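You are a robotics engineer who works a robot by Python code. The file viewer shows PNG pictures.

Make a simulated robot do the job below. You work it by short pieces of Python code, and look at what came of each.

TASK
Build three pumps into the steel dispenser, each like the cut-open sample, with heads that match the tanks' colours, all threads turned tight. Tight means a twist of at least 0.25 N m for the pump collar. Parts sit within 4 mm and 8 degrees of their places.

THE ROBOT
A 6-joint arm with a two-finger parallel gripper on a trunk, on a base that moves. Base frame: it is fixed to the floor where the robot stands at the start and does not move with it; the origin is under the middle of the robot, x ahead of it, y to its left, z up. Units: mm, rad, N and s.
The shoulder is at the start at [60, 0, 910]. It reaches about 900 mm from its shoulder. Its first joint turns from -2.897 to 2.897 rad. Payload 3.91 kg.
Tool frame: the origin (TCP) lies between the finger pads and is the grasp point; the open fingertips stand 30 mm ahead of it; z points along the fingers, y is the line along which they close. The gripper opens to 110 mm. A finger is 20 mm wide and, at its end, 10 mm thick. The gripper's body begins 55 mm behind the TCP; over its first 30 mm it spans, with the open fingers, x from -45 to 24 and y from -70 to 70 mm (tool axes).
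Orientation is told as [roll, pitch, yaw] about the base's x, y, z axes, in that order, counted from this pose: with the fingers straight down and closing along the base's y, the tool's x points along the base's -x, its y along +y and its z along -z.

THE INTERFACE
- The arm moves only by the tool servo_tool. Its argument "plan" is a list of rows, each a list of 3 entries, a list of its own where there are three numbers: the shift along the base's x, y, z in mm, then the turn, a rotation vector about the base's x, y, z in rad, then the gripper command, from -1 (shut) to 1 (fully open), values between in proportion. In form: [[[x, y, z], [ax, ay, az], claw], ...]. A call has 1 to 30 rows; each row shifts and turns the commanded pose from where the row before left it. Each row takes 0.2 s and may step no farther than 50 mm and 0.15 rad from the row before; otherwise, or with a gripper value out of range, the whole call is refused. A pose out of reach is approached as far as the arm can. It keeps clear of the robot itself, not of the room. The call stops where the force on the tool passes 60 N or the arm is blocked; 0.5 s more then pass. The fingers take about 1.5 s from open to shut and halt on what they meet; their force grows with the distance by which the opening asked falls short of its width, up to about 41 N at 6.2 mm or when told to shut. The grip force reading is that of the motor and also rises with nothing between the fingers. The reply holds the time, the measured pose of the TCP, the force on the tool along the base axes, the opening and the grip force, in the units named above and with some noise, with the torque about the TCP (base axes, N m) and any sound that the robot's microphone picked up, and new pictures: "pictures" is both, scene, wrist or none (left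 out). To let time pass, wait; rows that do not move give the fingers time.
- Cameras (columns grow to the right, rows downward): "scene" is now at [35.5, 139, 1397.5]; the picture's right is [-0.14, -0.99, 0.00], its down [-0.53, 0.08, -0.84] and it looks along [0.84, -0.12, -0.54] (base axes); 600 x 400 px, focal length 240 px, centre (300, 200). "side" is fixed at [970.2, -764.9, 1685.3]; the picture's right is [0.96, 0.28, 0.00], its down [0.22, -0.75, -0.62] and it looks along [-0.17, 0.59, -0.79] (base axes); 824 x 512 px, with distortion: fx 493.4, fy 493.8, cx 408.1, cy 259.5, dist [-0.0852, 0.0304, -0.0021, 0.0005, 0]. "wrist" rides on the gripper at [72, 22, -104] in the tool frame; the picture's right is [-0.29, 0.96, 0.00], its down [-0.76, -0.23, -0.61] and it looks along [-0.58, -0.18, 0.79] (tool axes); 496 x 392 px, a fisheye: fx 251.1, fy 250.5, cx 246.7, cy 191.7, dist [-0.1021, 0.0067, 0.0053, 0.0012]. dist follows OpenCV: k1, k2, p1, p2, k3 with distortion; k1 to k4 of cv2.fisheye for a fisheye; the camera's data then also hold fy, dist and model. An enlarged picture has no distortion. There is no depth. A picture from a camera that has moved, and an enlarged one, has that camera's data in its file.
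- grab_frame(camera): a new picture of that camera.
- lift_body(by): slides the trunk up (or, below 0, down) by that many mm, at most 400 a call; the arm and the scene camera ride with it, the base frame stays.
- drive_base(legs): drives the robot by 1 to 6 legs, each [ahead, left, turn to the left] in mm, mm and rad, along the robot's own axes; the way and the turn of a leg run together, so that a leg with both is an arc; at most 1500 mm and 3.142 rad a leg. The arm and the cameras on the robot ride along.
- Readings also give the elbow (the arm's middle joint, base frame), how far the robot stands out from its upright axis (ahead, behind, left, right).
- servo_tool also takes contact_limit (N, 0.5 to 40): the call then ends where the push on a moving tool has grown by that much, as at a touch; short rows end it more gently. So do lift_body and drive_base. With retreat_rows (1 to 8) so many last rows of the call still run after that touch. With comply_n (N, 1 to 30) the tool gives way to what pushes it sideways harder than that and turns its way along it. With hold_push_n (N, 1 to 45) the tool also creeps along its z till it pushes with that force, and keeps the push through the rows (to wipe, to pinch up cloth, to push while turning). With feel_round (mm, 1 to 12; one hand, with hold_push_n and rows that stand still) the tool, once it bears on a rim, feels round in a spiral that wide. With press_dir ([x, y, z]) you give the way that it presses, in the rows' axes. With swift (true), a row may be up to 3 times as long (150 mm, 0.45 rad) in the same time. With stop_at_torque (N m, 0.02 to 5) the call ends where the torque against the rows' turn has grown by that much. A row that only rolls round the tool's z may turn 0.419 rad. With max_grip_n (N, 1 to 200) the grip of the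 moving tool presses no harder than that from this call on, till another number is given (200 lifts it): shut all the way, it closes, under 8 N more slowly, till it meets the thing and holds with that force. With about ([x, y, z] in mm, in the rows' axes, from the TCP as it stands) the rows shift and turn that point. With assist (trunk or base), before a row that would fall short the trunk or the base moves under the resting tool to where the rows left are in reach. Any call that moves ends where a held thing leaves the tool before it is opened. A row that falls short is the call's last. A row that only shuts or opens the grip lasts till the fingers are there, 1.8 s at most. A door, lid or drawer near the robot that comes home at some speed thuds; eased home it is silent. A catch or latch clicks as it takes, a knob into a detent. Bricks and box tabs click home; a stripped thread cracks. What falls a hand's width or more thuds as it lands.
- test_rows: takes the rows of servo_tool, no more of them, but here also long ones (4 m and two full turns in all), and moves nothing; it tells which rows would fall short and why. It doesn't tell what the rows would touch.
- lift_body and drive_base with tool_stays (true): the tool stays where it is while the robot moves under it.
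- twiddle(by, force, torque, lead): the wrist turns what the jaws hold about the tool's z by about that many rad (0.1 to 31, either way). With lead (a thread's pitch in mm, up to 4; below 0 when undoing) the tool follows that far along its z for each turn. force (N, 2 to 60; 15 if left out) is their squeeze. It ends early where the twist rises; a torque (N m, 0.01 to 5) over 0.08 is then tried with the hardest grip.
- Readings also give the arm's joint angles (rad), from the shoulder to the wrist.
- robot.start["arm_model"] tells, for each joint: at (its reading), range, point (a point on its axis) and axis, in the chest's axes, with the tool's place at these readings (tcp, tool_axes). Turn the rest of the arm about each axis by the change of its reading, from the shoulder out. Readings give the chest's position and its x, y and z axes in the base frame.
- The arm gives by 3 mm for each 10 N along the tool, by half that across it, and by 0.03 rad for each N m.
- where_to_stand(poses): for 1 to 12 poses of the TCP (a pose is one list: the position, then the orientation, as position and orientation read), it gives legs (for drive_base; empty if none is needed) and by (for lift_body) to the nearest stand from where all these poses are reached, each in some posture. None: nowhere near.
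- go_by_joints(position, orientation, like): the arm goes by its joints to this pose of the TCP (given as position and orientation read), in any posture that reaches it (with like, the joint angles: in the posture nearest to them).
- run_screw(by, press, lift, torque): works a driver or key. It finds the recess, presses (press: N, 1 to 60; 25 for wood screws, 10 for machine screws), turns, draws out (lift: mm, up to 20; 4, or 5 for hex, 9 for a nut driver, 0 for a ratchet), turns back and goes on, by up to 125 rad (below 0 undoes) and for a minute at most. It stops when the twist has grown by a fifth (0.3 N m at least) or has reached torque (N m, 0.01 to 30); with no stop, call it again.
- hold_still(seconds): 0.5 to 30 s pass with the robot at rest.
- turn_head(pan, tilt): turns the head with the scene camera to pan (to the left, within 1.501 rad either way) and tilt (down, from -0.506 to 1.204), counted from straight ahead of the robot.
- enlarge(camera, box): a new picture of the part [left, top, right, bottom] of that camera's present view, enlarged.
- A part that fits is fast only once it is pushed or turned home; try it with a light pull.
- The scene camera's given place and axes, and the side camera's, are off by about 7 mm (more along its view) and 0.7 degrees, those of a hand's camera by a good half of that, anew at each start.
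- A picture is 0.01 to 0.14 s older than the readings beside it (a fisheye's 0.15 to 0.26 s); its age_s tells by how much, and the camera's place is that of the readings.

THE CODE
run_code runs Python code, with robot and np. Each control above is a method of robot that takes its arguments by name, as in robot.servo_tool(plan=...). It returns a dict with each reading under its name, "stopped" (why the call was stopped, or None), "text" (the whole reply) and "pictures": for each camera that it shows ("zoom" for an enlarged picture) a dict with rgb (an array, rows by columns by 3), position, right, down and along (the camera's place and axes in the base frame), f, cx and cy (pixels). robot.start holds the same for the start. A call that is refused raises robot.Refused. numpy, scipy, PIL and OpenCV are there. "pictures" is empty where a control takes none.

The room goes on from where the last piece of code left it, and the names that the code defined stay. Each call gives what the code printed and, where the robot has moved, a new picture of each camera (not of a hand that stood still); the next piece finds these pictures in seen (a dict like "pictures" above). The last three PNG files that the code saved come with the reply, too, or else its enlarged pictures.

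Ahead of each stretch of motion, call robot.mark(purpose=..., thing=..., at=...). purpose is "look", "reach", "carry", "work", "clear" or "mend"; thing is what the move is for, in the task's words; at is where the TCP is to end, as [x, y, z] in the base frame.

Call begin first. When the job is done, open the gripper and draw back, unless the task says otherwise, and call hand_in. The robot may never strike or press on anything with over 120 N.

Request:
begin()

```text
The code runs in /workdir/runs/start0.
clock: 0.0
position: [304.6, -255.7, 1178.2]
orientation: [0.0, 0.0, 0.001]
force: [0.3, -0.6, 1.3]
wrist_torque: [0.02, -0.01, 0.01]
opening: 109.9
grip_force: 0.0
joint angles: [0.808, 0.178, 0.0, 0.97, 0.0, 1.993, -0.808]
elbow: [83.9, -25.8, 1271.5]
trunk travel left (down, up): [-350.0, 240.0]
robot x, y, heading: [0.4, -0.4, -0.006]
stands out: [359.0, 296.0, 296.0, 326.0]
chest position: [1.0, -0.6, 909.2]
chest axes: [[1.0, 0.0, -0.0002], [0.0, 1.0, 0.0], [0.0002, 0.0, 1.0]]
head pan, tilt: [-0.145, 0.565]
at 0 s; pictures: scene, wrist, side
```

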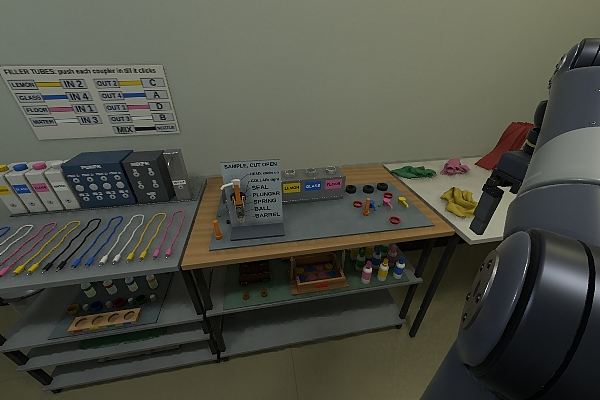

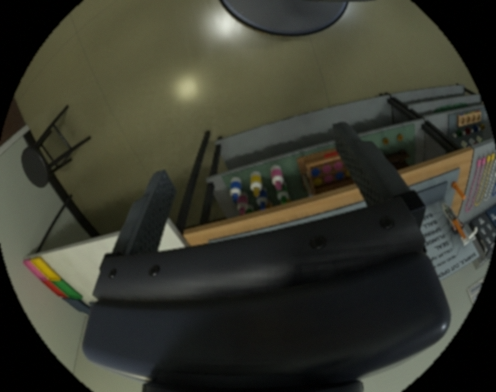

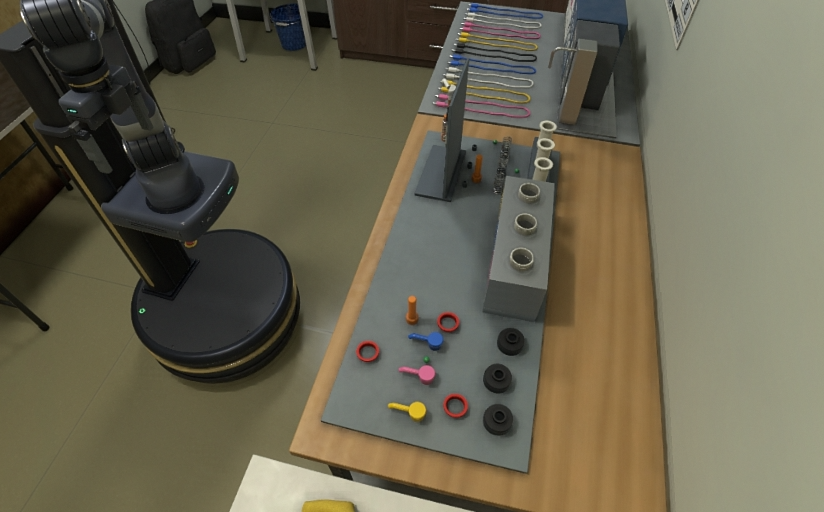

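```python
print(robot.start.keys())
print(robot.start['arm_model'])
from PIL import Image
def save(p,name): Image.fromarray(p['rgb']).save(name)
r=robot.enlarge(camera='scene',box=[205,150,305,250]); z1=r['pictures']['zoom']; save(z1,'a.png'); print({k:v for k,v in z1.items() if k!='rgb'}, z1['rgb'].shape)
r=robot.enlarge(camera='scene',box=[270,155,420,255]); z2=r['pictures']['zoom']; save(z2,'b.png')
r=robot.enlarge(camera='side',box=[420,100,580,220]); z3=r['pictures']['zoom']; save(z3,'c.png')
print(z3['rgb'].shape)
```

```text
dict_keys(['stopped', 'text', 'clock', 'position', 'orientation', 'force', 'wrist_torque', 'opening', 'grip_force', 'joint angles', 'elbow', 'trunk travel left (down, up)', 'robot x, y, heading', 'stands out', 'chest position', 'chest axes', 'head pan, tilt', 'pictures', 'arm_model'])
{'at': [0.80896, 0.1782, 0.0, 0.96988, 0.0, 1.99369, -0.80879], 'range': [[-2.86234, 2.86234], [-1.46608, 2.05949], [0.0, 0.0], [0.03491, 2.6529], [-2.86234, 2.86234], [-2.00713, 2.00713], [-3.00197, 3.00197]], 'point': [[59.9, 0.0, -165.5], [59.9, 0.0, 0.2], [73.2, -14.0, 107.6], [84.0, -25.3, 363.7], [160.1, -105.1, 380.5], [303.9, -255.9, 474.3], [304.0, -255.9, 404.3]], 'axis': [[0.0002, 0.0, -1.0], [0.7235, 0.6903, 0.0001], [0.0, 0.0, 0.0], [0.7235, 0.6903, 0.0001], [0.6294, -0.6598, 0.4105], [0.7235, 0.6903, 0.0001], [0.0001, 0.0, -1.0]], 'slides': [False, False, False, False, False, False, False], 'tcp': [304.0, -255.9, 269.3], 'tool_axes': [[-1.0, 0.0001, -0.0001], [0.0001, 1.0, 0.0], [0.0001, 0.0, -1.0]]}
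{'position': array([  35.5,  139. , 1397.5]), 'right': array([-0.1438, -0.9896,  0.    ]), 'down': array([-0.5297,  0.077 , -0.8447]), 'along': array([ 0.8359, -0.1215, -0.5353]), 'f': 961.7, 'cx': 480.0, 'cy': 200.0, 'age_s': 0.095} (400, 600, 3)
(511, 824, 3)
at 0 s; pictures: a.png, b.png, c.png
```

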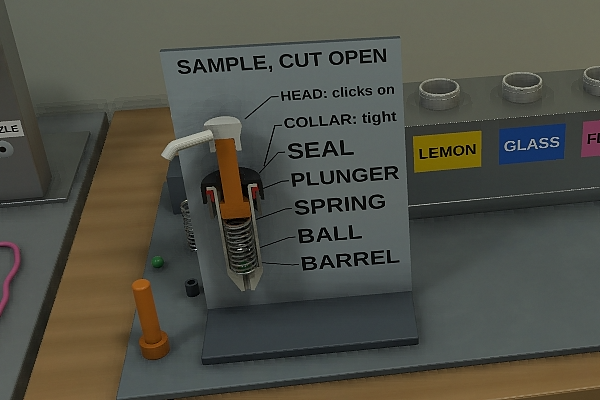

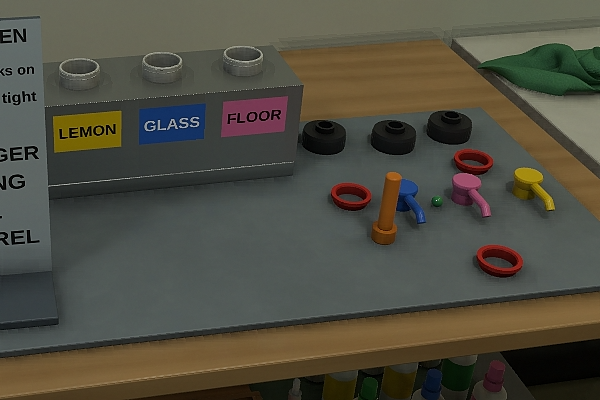

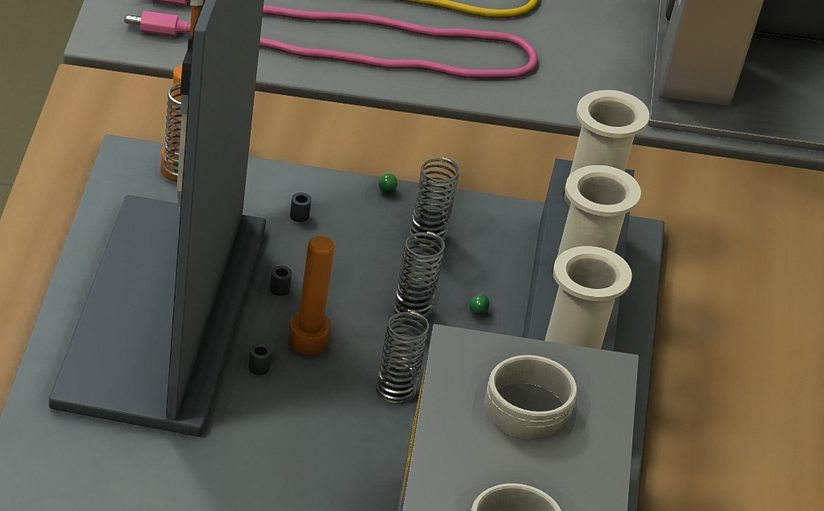

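```python
r=robot.enlarge(camera='scene',box=[210,172,270,232]); z1=r['pictures']['zoom']; 
Image.fromarray(z1['rgb']).resize((1200,800),Image.LANCZOS).save('a.png')
r=robot.enlarge(camera='side',box=[340,280,540,450]); z2=r['pictures']['zoom']; save(z2,'b.png')
r=robot.enlarge(camera='side',box=[470,160,580,320]); z3=r['pictures']['zoom']; save(z3,'c.png')
```

```text
at 0 s; pictures: a.png, b.png, c.png
```

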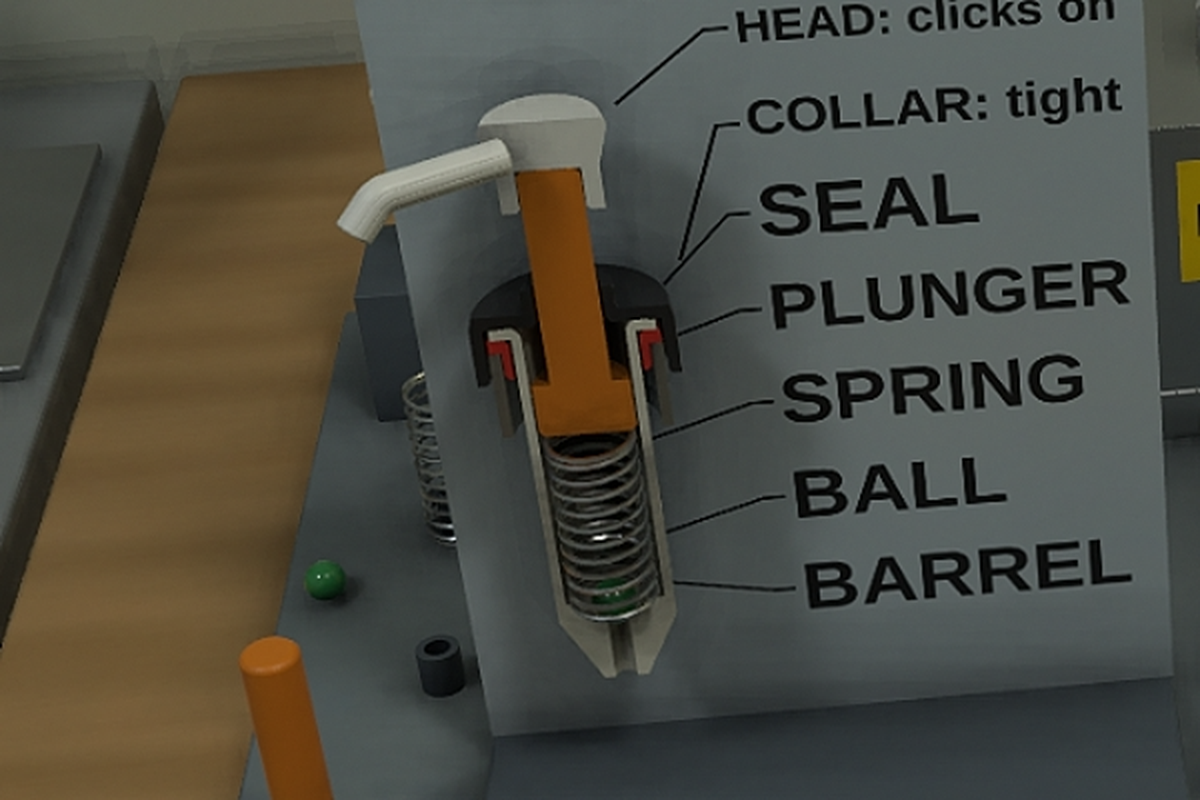

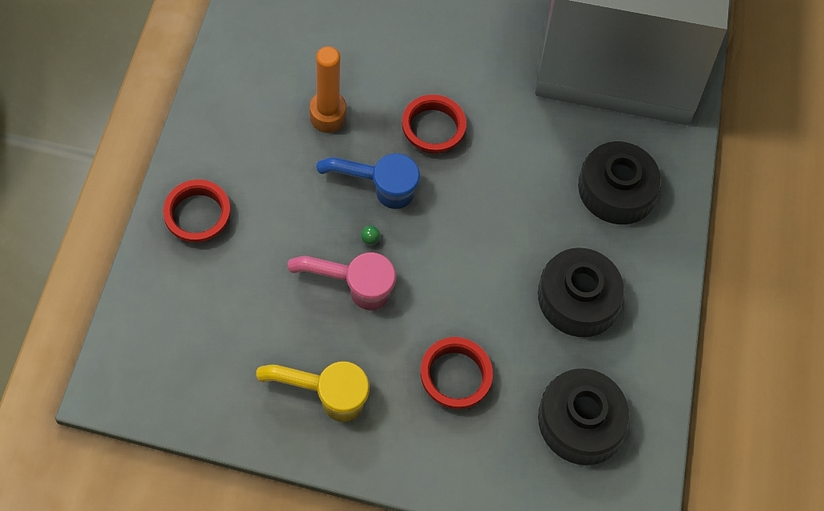

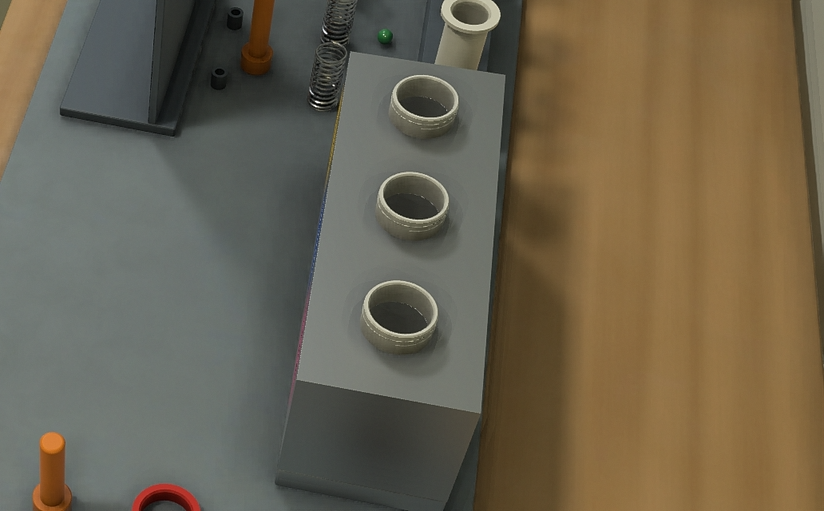

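```python
import cv2, json
np.set_printoptions(precision=2,suppress=True,linewidth=160)
def cam(p): return {k:v for k,v in p.items() if k!='rgb'}
def ray(p,u,v):
    f=p['f']; fy=p.get('fy',f)
    x=(u-p['cx'])/f; y=(v-p['cy'])/fy
    if p.get('dist') is not None and np.any(np.array(p['dist'])!=0):
        K=np.array([[f,0,p['cx']],[0,fy,p['cy']],[0,0,1.]]); pts=np.array([[[u,v]]],float); D=np.array(p['dist'],float)
        if 'fish' in str(p.get('model')): x,y=cv2.fisheye.undistortPoints(pts,K,D)[0,0]
        else: x,y=cv2.undistortPoints(pts,K,D)[0,0]
    d=np.array(p['right'])*x+np.array(p['down'])*y+np.array(p['along'])
    return np.array(p['position'],float), d/np.linalg.norm(d)
def proj(p,X):
    X=np.atleast_2d(np.array(X,float))-p['position']
    c=np.stack([X@p['right'],X@p['down'],X@p['along']],1)
    f=p['f']; fy=p.get('fy',f)
    K=np.array([[f,0,p['cx']],[0,fy,p['cy']],[0,0,1.]])
    if p.get('dist') is not None and np.any(np.array(p['dist'])!=0):
        D=np.array(p['dist'],float)
        if 'fish' in str(p.get('model')): return cv2.fisheye.projectPoints(c[None],np.zeros(3),np.zeros(3),K,D)[0][0]
        return cv2.projectPoints(c,np.zeros(3),np.zeros(3),K,D)[0][:,0]
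    return np.stack([c[:,0]/c[:,2]*f+p['cx'],c[:,1]/c[:,2]*fy+p['cy']],1)
def tri(*obs):
    A=np.zeros((3,3));b=np.zeros(3);R=[]
    for p,u,v in obs:
        o,d=ray(p,u,v);M=np.eye(3)-np.outer(d,d);A+=M;b+=M@o;R.append((o,M))
    X=np.linalg.solve(A,b)
    return X,[round(float(np.linalg.norm(M@(X-o))),1) for o,M in R]
def onz(p,u,v,z):
    o,d=ray(p,u,v); return o+d*(z-o[2])/d[2]
def zoom(c,box): return robot.enlarge(camera=c,box=[int(round(b)) for b in box])['pictures']['zoom']
for k,p in robot.start['pictures'].items(): print(k,cam(p))
sB=zoom('scene',[270,155,420,255]); dB=zoom('side',[340,280,540,450]); dC=zoom('side',[470,160,580,320]); dA=zoom('side',[420,100,580,220]); sA=zoom('scene',[205,150,305,250])
print('ballR',tri((sB,437,201),(dB,371,235)))
print('plunger top',tri((sB,393,176),(dB,328,55)))
print('seal1',tri((sB,351,193),(dB,434,121)))
print('seal2',tri((sB,500,257),(dB,197,208)))
print('seal3',tri((sB,474,158),(dB,457,371)))
print('collar1',tri((sB,325,123),(dB,624,170)))
print('collar2',tri((sB,395,124),(dB,585,280)))
print('collar3',tri((sB,451,114),(dB,588,405)))
print('neckY',tri((sB,79,66),(dC,425,98)))
print('neckB',tri((sB,162,60),(dC,413,198)))
print('neckP',tri((sB,243,54),(dC,400,308)))
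print('ballL',tri((sA,157,262),(dA,388,183)))
print('tube',tri((sA,192,282),(dA,301,199)))
print('board top L',tri((sA,161,49),(robot.start['pictures']['side'],466,60)))
print('headY',tri((sB,529,173),(dB,344,386)))
print('headP',tri((sB,467,179),(dB,371,276)))
print('headB',tri((sB,404,185),(dB,397,174)))
save(robot.start['pictures']['side'],'a.png')
```

```text
scene {'position': array([  35.5,  139. , 1397.5]), 'right': array([-0.14, -0.99,  0.  ]), 'down': array([-0.53,  0.08, -0.84]), 'along': array([ 0.84, -0.12, -0.54]), 'f': 240.4, 'cx': 300.0, 'cy': 200.0, 'age_s': 0.095}
wrist {'position': array([ 232.1, -233.3, 1281.3]), 'right': array([0.29, 0.96, 0.  ]), 'down': array([ 0.76, -0.23,  0.61]), 'along': array([ 0.58, -0.18, -0.79]), 'f': 251.1, 'cx': 246.7, 'cy': 191.7, 'fy': 250.5, 'dist': array([-0.1 ,  0.01,  0.01,  0.  ]), 'model': 'fisheye', 'age_s': 0.203}
side {'position': array([ 970.2, -764.9, 1685.3]), 'right': array([0.96, 0.28, 0.  ]), 'down': array([ 0.22, -0.75, -0.62]), 'along': array([-0.17,  0.59, -0.79]), 'f': 493.4, 'cx': 408.1, 'cy': 259.5, 'fy': 493.8, 'dist': array([-0.09,  0.03, -0.  ,  0.  ,  0.  ]), 'model': 'radial', 'age_s': 0.111}
ballR (array([ 876.25, -335.08,  804.13]), [7.9, 7.9])
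plunger top (array([ 823.11, -251.72,  877.44]), [7.0, 7.0])
seal1 (array([ 897.03, -241.9 ,  810.59]), [7.8, 7.8])
seal2 (array([ 759.93, -350.44,  809.87]), [7.2, 7.2])
seal3 (array([ 951.43, -412.94,  809.18]), [8.7, 8.7])
collar1 (array([1029.01, -253.92,  827.48]), [7.9, 7.9])
collar2 (array([1017.02, -338.79,  825.79]), [8.4, 8.4])
collar3 (array([1032.21, -418.08,  825.22]), [8.6, 8.6])
neckY (array([1002.65,   49.03,  938.54]), [7.0, 7.0])
neckB (array([1007.19,  -44.86,  937.35]), [7.3, 7.3])
neckP (array([1011.43, -138.59,  936.88]), [8.1, 8.1])
ballL (array([891.93, 359.44, 809.18]), [6.0, 6.0])
tube (array([840.75, 317.36, 816.89]), [6.0, 6.0])
board top L (array([ 800.43,  294.01, 1080.9 ]), [2.2, 2.2])
headY (array([ 888.12, -446.22,  823.24]), [7.9, 7.9])
headP (array([ 885.93, -371.76,  823.36]), [7.3, 7.3])
headB (array([ 883.83, -296.66,  824.14]), [7.5, 7.5])
at 0 s; pictures: a.png
```

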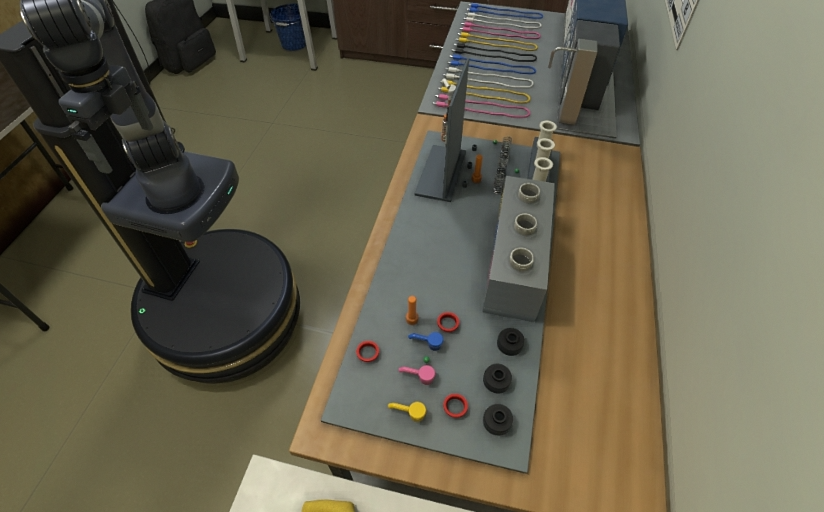

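```python
def mosaic(ims,name,cols=2,scale=1.0):
    ims=[i['rgb'] if isinstance(i,dict) else i for i in ims]
    h=max(i.shape[0] for i in ims);w=max(i.shape[1] for i in ims)
    rows=(len(ims)+cols-1)//cols
    M=np.zeros((rows*h,cols*w,3),np.uint8)
    for k,i in enumerate(ims): M[(k//cols)*h:(k//cols)*h+i.shape[0],(k%cols)*w:(k%cols)*w+i.shape[1]]=i
    if scale!=1: M=cv2.resize(M,None,fx=scale,fy=scale,interpolation=cv2.INTER_CUBIC)
    Image.fromarray(M).save(name)
a=zoom('scene',[225,176,255,226]); print(cam(a))
im=a['rgb'][20:400,190:410].astype(float); im=(255*(im/255)**0.6).astype(np.uint8)
Image.fromarray(im).resize((220*4,380*4),Image.LANCZOS).save('a.png')
b=zoom('scene',[345,180,415,230]); Image.fromarray((255*(b['rgb']/255)**0.7).astype(np.uint8)).resize((1500,1000),Image.LANCZOS).save('b.png')
c=zoom('side',[470,115,590,215]); Image.fromarray(c['rgb']).resize((1648,1022),Image.LANCZOS).save('c.png')
S0=robot.start['pictures']['side']
for u,v in [(290,451),(418,114),(322,420),(528,472),(428,131),(560,152),(640,146)]: print((u,v),onz(S0,u,v,800))
```

```text
{'position': array([  35.5,  139. , 1397.5]), 'right': array([-0.14, -0.99,  0.  ]), 'down': array([-0.53,  0.08, -0.84]), 'along': array([ 0.84, -0.12, -0.54]), 'f': 1923.4, 'cx': 780.0, 'cy': 192.0, 'age_s': 0.095}
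(290, 451) [ 694.58 -569.1   800.  ]
(418, 114) [647.5  446.56 800.  ]
(322, 420) [ 727.89 -499.51  800.  ]
(528, 472) [1105.46 -486.91  800.  ]
(428, 131) [697.36 375.19 800.  ]
(560, 152) [1074.91  390.53  800.  ]
(640, 146) [1295.75  486.72  800.  ]
at 0 s; pictures: a.png, b.png, c.png
```

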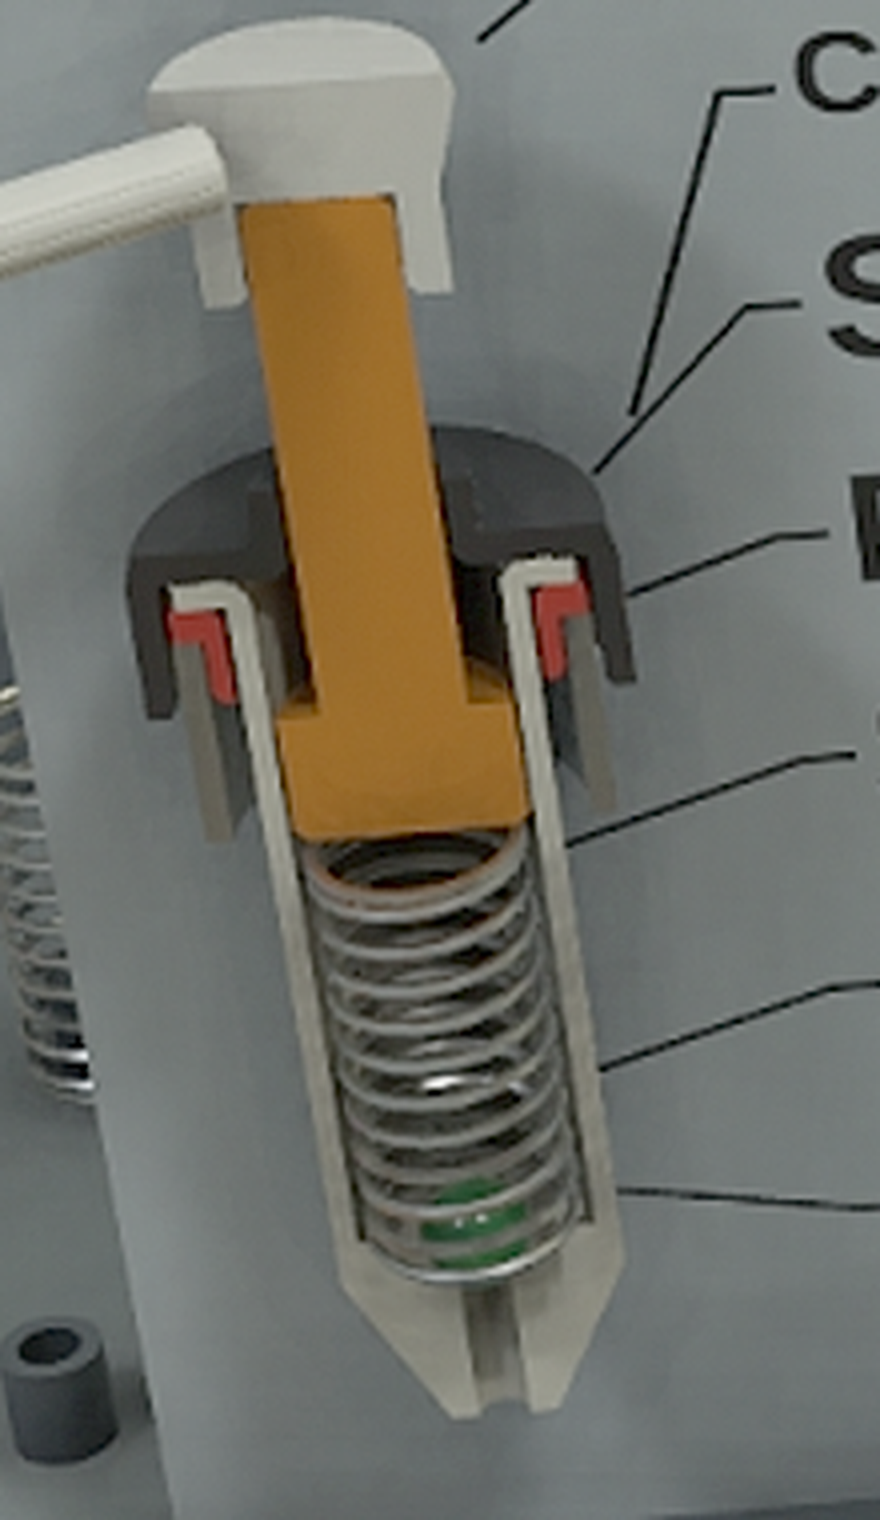

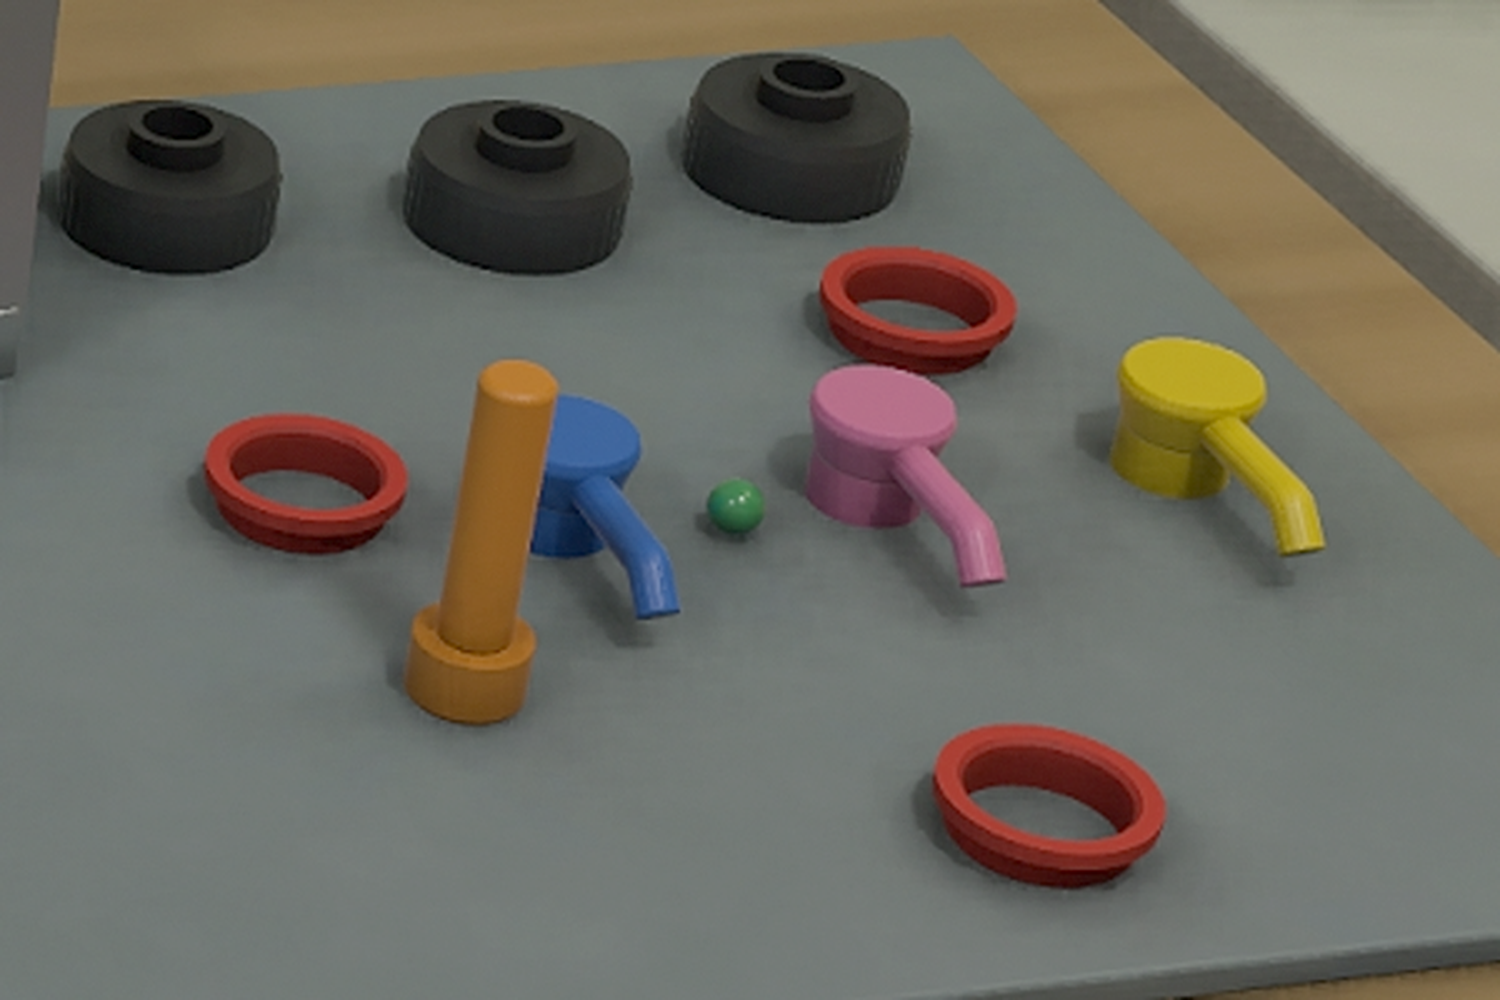

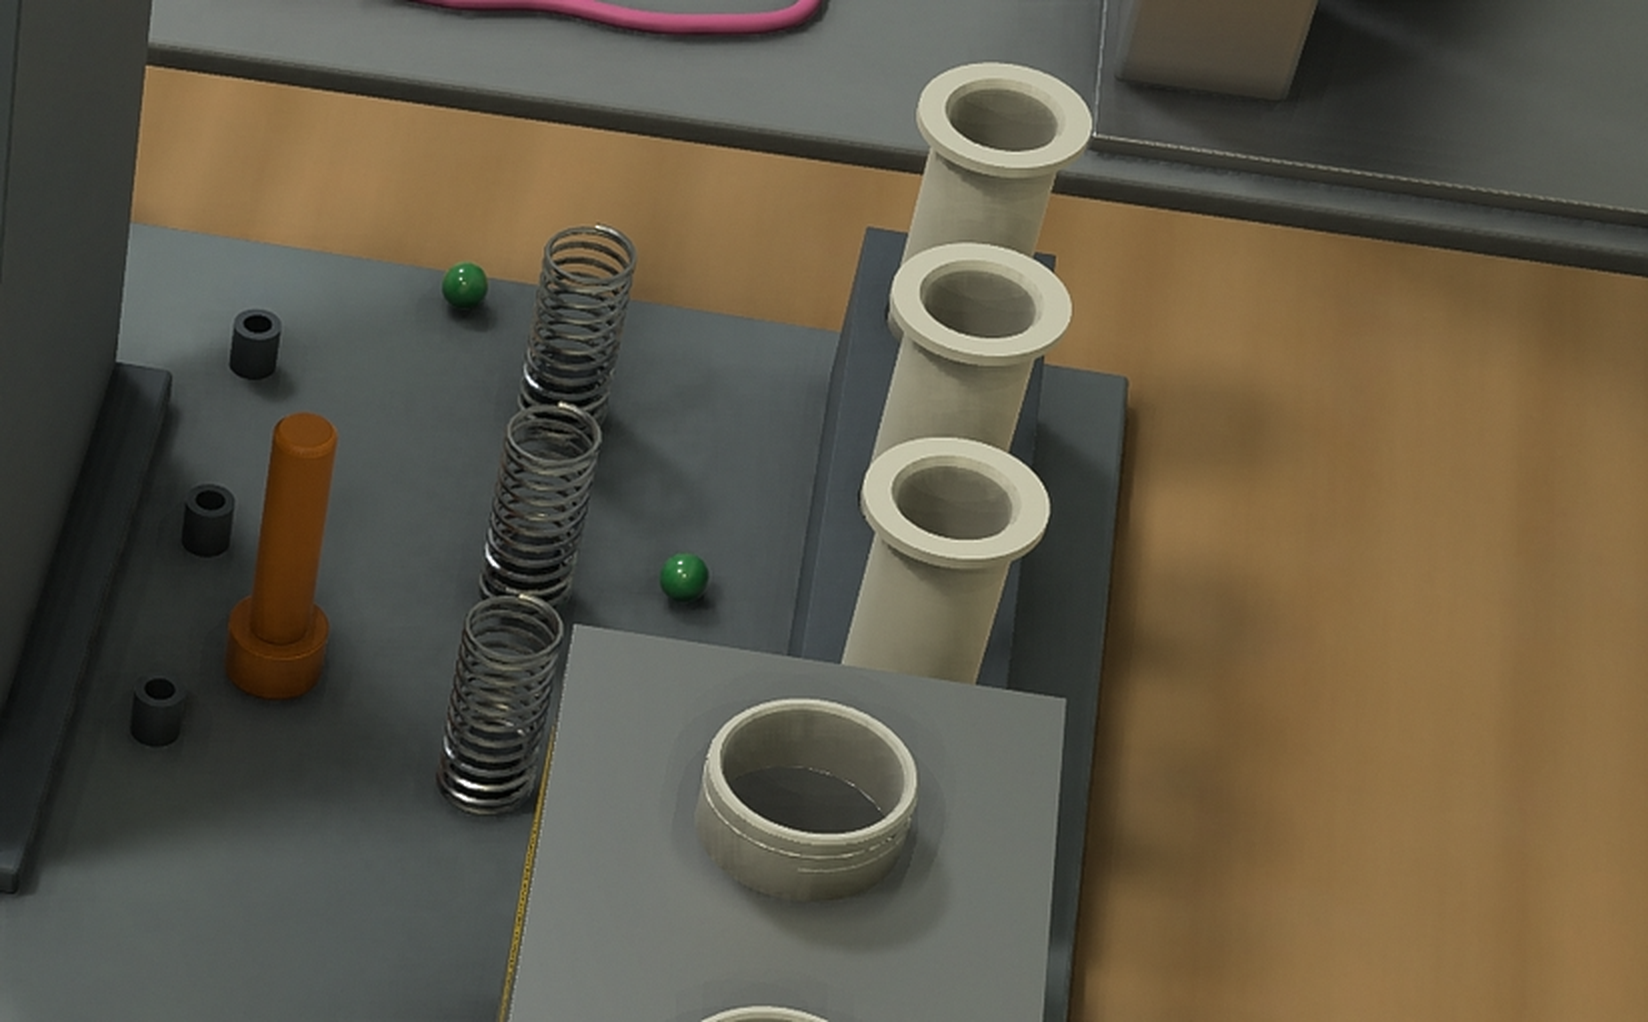

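```python
a=zoom('side',[0,0,300,260]); Image.fromarray((255*(a['rgb']/255)**0.6).astype(np.uint8)).resize((1648,1022),Image.LANCZOS).save('a.png'); armS=a
b=zoom('scene',[440,80,600,250]); Image.fromarray((255*(b['rgb']/255)**0.6).astype(np.uint8)).resize((1200,800),Image.LANCZOS).save('b.png'); armC=b
c=zoom('scene',[160,220,470,400]); Image.fromarray((255*(c['rgb']/255)**0.7).astype(np.uint8)).resize((1200,800),Image.LANCZOS).save('c.png'); under=c
```

```text
at 0 s; pictures: a.png, b.png, c.png
```

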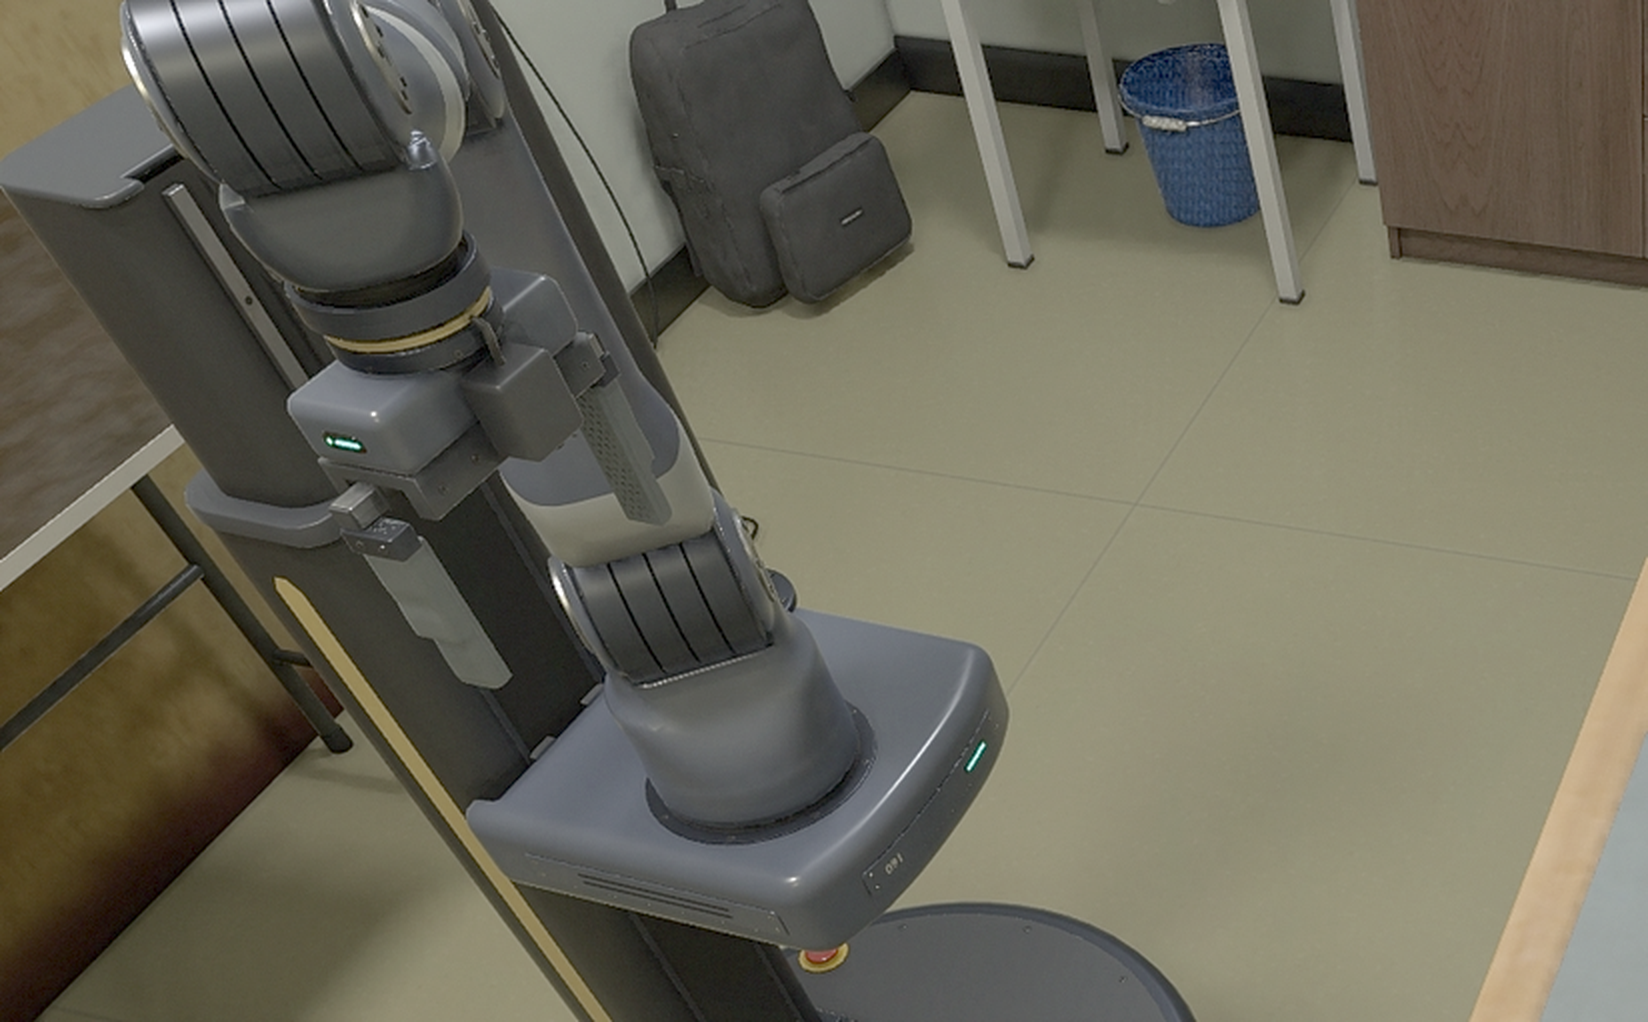

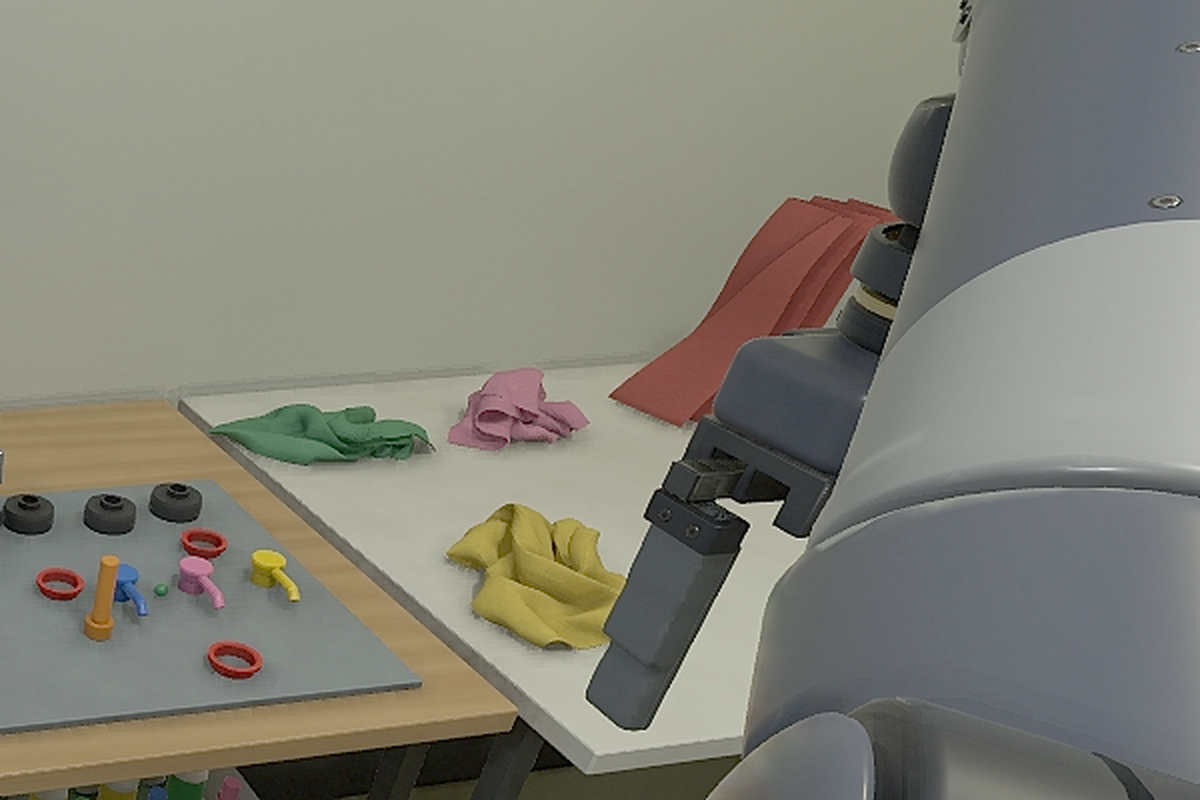

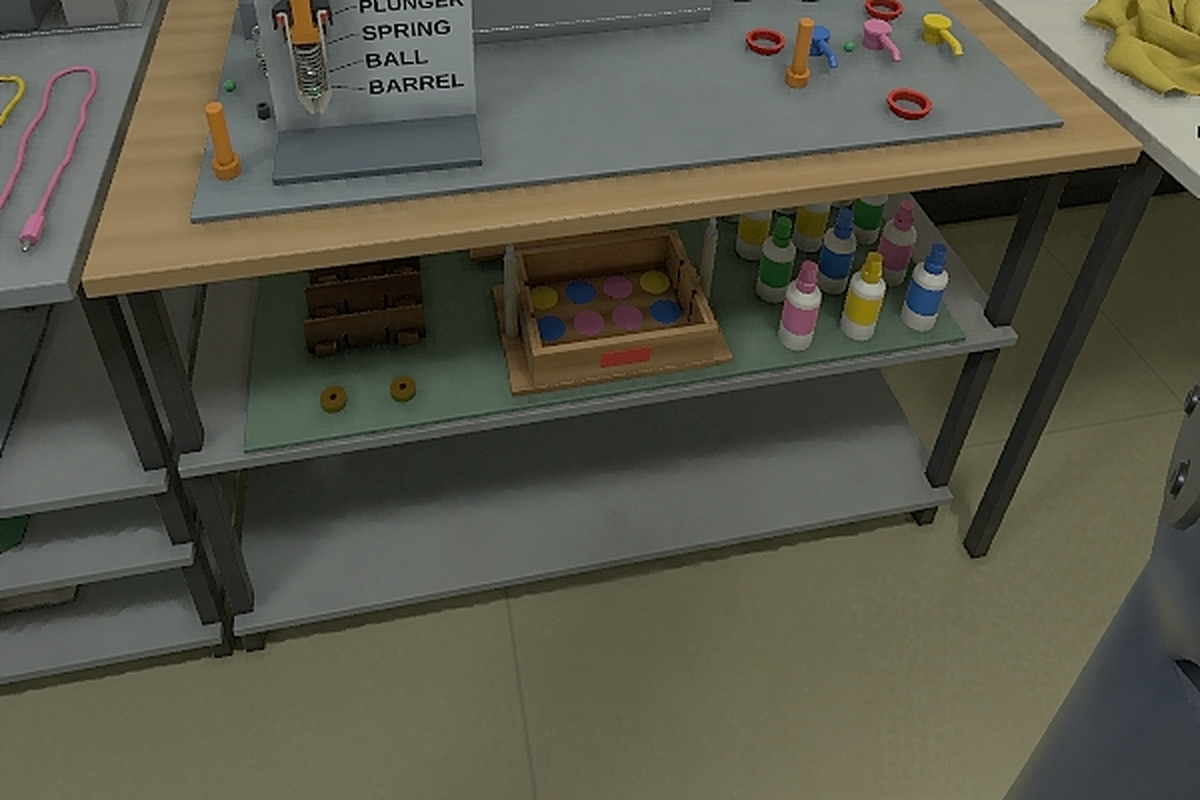

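```python
print('leg feet',onz(under,925/2,523/2,0),onz(under,255/2,650/2,0), 'shelf?',[onz(under,590/2,573/2,z) for z in (60,80,100)])
np.set_printoptions(precision=4,suppress=True,linewidth=160)
for i in range(4):
    r=robot.grab_frame(camera='wrist'); print(r.keys() if i==0 else '', cam(r['pictures']['wrist']))
r=robot.enlarge(camera='wrist',box=[120,150,200,230]); print(r['text'],cam(r['pictures']['zoom']))
w1=r['pictures']['zoom']
w2=zoom('wrist',[310,100,390,180]); print(cam(w2))
w3=zoom('wrist',[90,60,430,300]); print(cam(w3))
g=lambda p,gm=0.6:(255*(p['rgb']/255)**gm).astype(np.uint8)
mosaic([g(w1),g(w2),g(w3)],'a.png',cols=3)
for i in range(3): print(cam(robot.grab_frame(camera='scene')['pictures']['scene']))
print(robot.test_rows(plan=[[[0,0,0],[0,0,0],1]]))
```

```text
leg feet [ 734.83 -551.73    0.  ] [701.29 437.48  -0.  ] shelf? [array([705.57, -25.94,  60.  ]), array([695.55, -23.48,  80.  ]), array([685.53, -21.01, 100.  ])]
dict_keys(['stopped', 'text', 'taken', 'pictures']) {'position': array([ 232.1, -233.3, 1281.3]), 'right': array([0.2915, 0.9566, 0.0006]), 'down': array([ 0.7597, -0.232 ,  0.6075]), 'along': array([ 0.5812, -0.1766, -0.7944]), 'f': 251.1, 'cx': 246.7, 'cy': 191.7, 'fy': 250.5, 'dist': array([-0.1021,  0.0067,  0.0053,  0.0012]), 'model': 'fisheye', 'age_s': 0.203}
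 {'position': array([ 232.1, -233.3, 1281.3]), 'right': array([0.2915, 0.9566, 0.0006]), 'down': array([ 0.7597, -0.232 ,  0.6075]), 'along': array([ 0.5812, -0.1766, -0.7944]), 'f': 251.1, 'cx': 246.7, 'cy': 191.7, 'fy': 250.5, 'dist': array([-0.1021,  0.0067,  0.0053,  0.0012]), 'model': 'fisheye', 'age_s': 0.203}
 {'position': array([ 232.1, -233.3, 1281.3]), 'right': array([0.2915, 0.9566, 0.0006]), 'down': array([ 0.7597, -0.232 ,  0.6075]), 'along': array([ 0.5812, -0.1766, -0.7944]), 'f': 251.1, 'cx': 246.7, 'cy': 191.7, 'fy': 250.5, 'dist': array([-0.1021,  0.0067,  0.0053,  0.0012]), 'model': 'fisheye', 'age_s': 0.203}
 {'position': array([ 232.1, -233.3, 1281.3]), 'right': array([0.2915, 0.9566, 0.0006]), 'down': array([ 0.7597, -0.232 ,  0.6075]), 'along': array([ 0.5812, -0.1766, -0.7944]), 'f': 251.1, 'cx': 246.7, 'cy': 191.7, 'fy': 250.5, 'dist': array([-0.1021,  0.0067,  0.0053,  0.0012]), 'model': 'fisheye', 'age_s': 0.203}
5.06 times; it has an f, cx and cy of its own {'position': array([ 232.1, -233.3, 1281.3]), 'right': array([0.2915, 0.9566, 0.0006]), 'down': array([ 0.7597, -0.232 ,  0.6075]), 'along': array([ 0.5812, -0.1766, -0.7944]), 'f': 1270.9, 'cx': 736.2, 'cy': 258.1, 'age_s': 0.203}
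{'position': array([ 232.1, -233.3, 1281.3]), 'right': array([0.2915, 0.9566, 0.0006]), 'down': array([ 0.7597, -0.232 ,  0.6075]), 'along': array([ 0.5812, -0.1766, -0.7944]), 'f': 1057.0, 'cx': -274.4, 'cy': 519.9, 'age_s': 0.203}
{'position': array([ 232.1, -233.3, 1281.3]), 'right': array([0.2915, 0.9566, 0.0006]), 'down': array([ 0.7597, -0.232 ,  0.6075]), 'along': array([ 0.5812, -0.1766, -0.7944]), 'f': 230.9, 'cx': 213.2, 'cy': 272.3, 'age_s': 0.203}
{'position': array([  35.5,  139. , 1397.5]), 'right': array([-0.1438, -0.9896,  0.    ]), 'down': array([-0.5297,  0.077 , -0.8447]), 'along': array([ 0.8359, -0.1215, -0.5353]), 'f': 240.4, 'cx': 300.0, 'cy': 200.0, 'age_s': 0.095}
{'position': array([  35.5,  139. , 1397.5]), 'right': array([-0.1438, -0.9896,  0.    ]), 'down': array([-0.5297,  0.077 , -0.8447]), 'along': array([ 0.8359, -0.1215, -0.5353]), 'f': 240.4, 'cx': 300.0, 'cy': 200.0, 'age_s': 0.095}
{'position': array([  35.5,  139. , 1397.5]), 'right': array([-0.1438, -0.9896,  0.    ]), 'down': array([-0.5297,  0.077 , -0.8447]), 'along': array([ 0.8359, -0.1215, -0.5353]), 'f': 240.4, 'cx': 300.0, 'cy': 200.0, 'age_s': 0.095}
{'stopped': None, 'text': 'every row is in reach', 'every row is in reach': '', 'pictures': {}}
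at 0 s; pictures: scene, wrist, side, a.png
```

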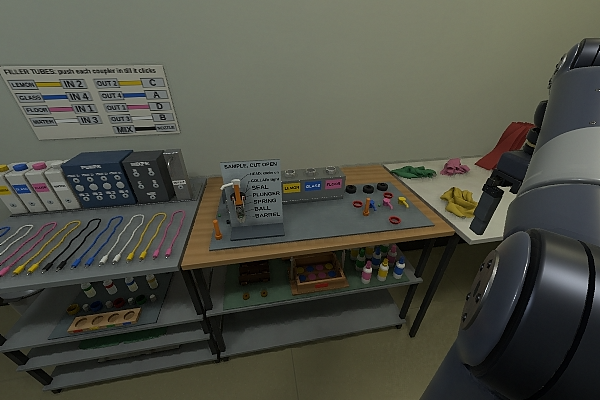

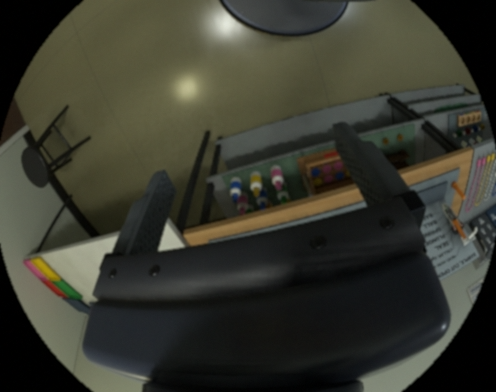

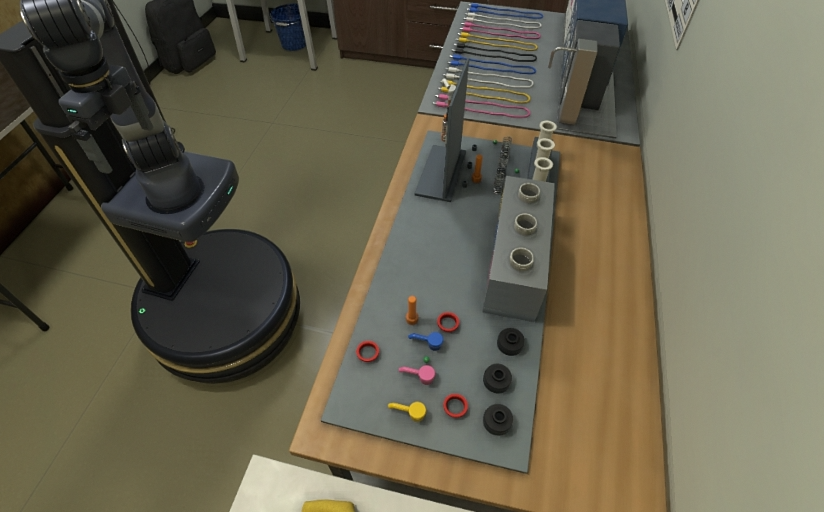

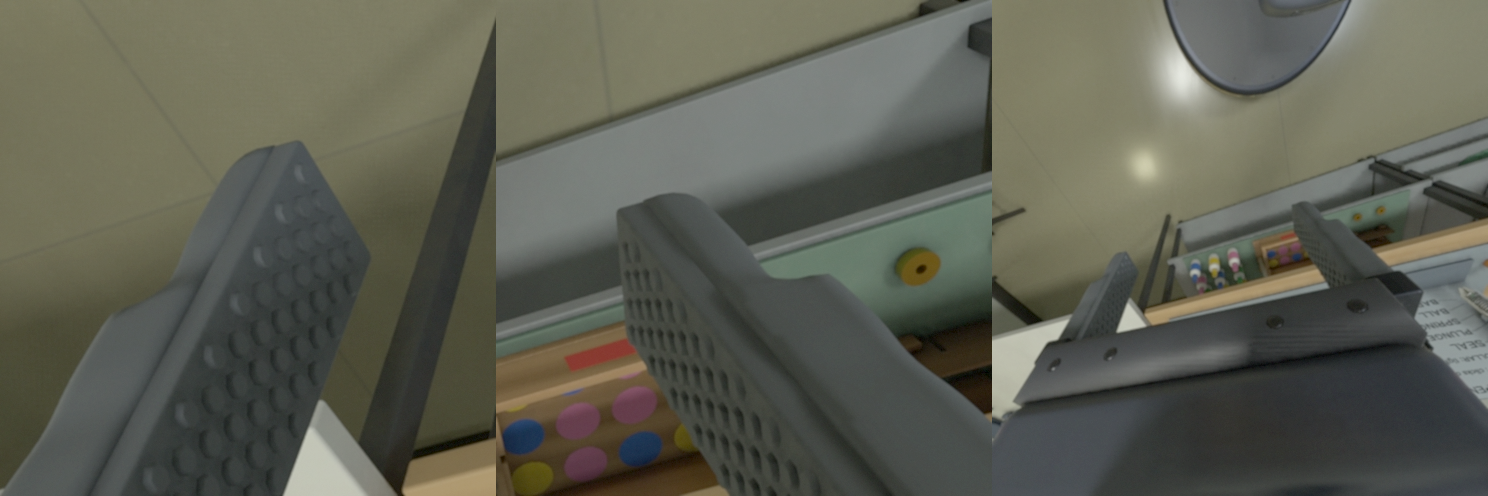

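```python
from scipy.spatial.transform import Rotation as Rot
from scipy.optimize import least_squares
from scipy.ndimage import map_coordinates, gaussian_filter
DB={}
def snap(c,X,mm,name=None):
    """enlarged picture round the point X, about mm high"""
    full=robot.grab_frame(camera=c)['pictures'][c]
    H,W=full['rgb'].shape[:2]
    u,v=proj(full,X)[0]; d=np.linalg.norm(np.array(X)-full['position'])
    h=max(mm*full['f']/d,H/6.0); w=h*W/H
    l=min(max(u-w/2,0),W-w); t=min(max(v-h/2,0),H-h)
    p=dict(zoom(c,[l,t,l+w,t+h])); p['cam']=c
    if name: DB[name]=p
    return p
snap('scene',[1007,-45,900],200,'c0_neck'); snap('scene',[900,-330,810],200,'c0_right'); snap('scene',[780,260,930],200,'c0_sample'); snap('scene',[760,300,820],200,'c0_left'); snap('scene',[790,220,1040],200,'c0_top')
for n,X in dict(neck=[1007,-45,937],barrel=[1010,250,900],spring=[900,270,820],r1=[850,-290,810],r2=[990,-330,810],r3=[900,-430,810],r4=[780,-400,810],board=[780,230,1000],board2=[760,230,830],disp=[1000,-170,870]).items(): snap('side',X,150,'s0_'+n)
print(robot.where_to_stand(poses=[[[760,-350,833],[0,0,0]],[[951,-413,833],[0,0,0]],[[1003,49,1000],[0,0,0]],[[1032,-418,840],[0,0,0]]])['text'])
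robot.mark(purpose='reach',thing='seal',at=[665,-446,1178])
r=robot.drive_base(legs=[[360,-190,0]]); print(r['text'])
r=robot.lift_body(by=220,tool_stays=True); print(r['text'])
```

```text
Traceback (most recent call last):
  File "code7", line 18, in <module>
    print(robot.where_to_stand(poses=[[[760,-350,833],[0,0,0]],[[951,-413,833],[0,0,0]],[[1003,49,1000],[0,0,0]],[[1032,-418,840],[0,0,0]]])['text'])
          ~~~~~~~~~~~~~~~~~~~~^^^^^^^^^^^^^^^^^^^^^^^^^^^^^^^^^^^^^^^^^^^^^^^^^^^^^^^^^^^^^^^^^^^^^^^^^^^^^^^^^^^^^^^^^^^^^^^^^^^^^^^^^^^^^^
Refused: a pose must be a list of 6 entries
at 0 s; pictures: 056_zoom.png, 058_zoom.png, 060_zoom.png
```

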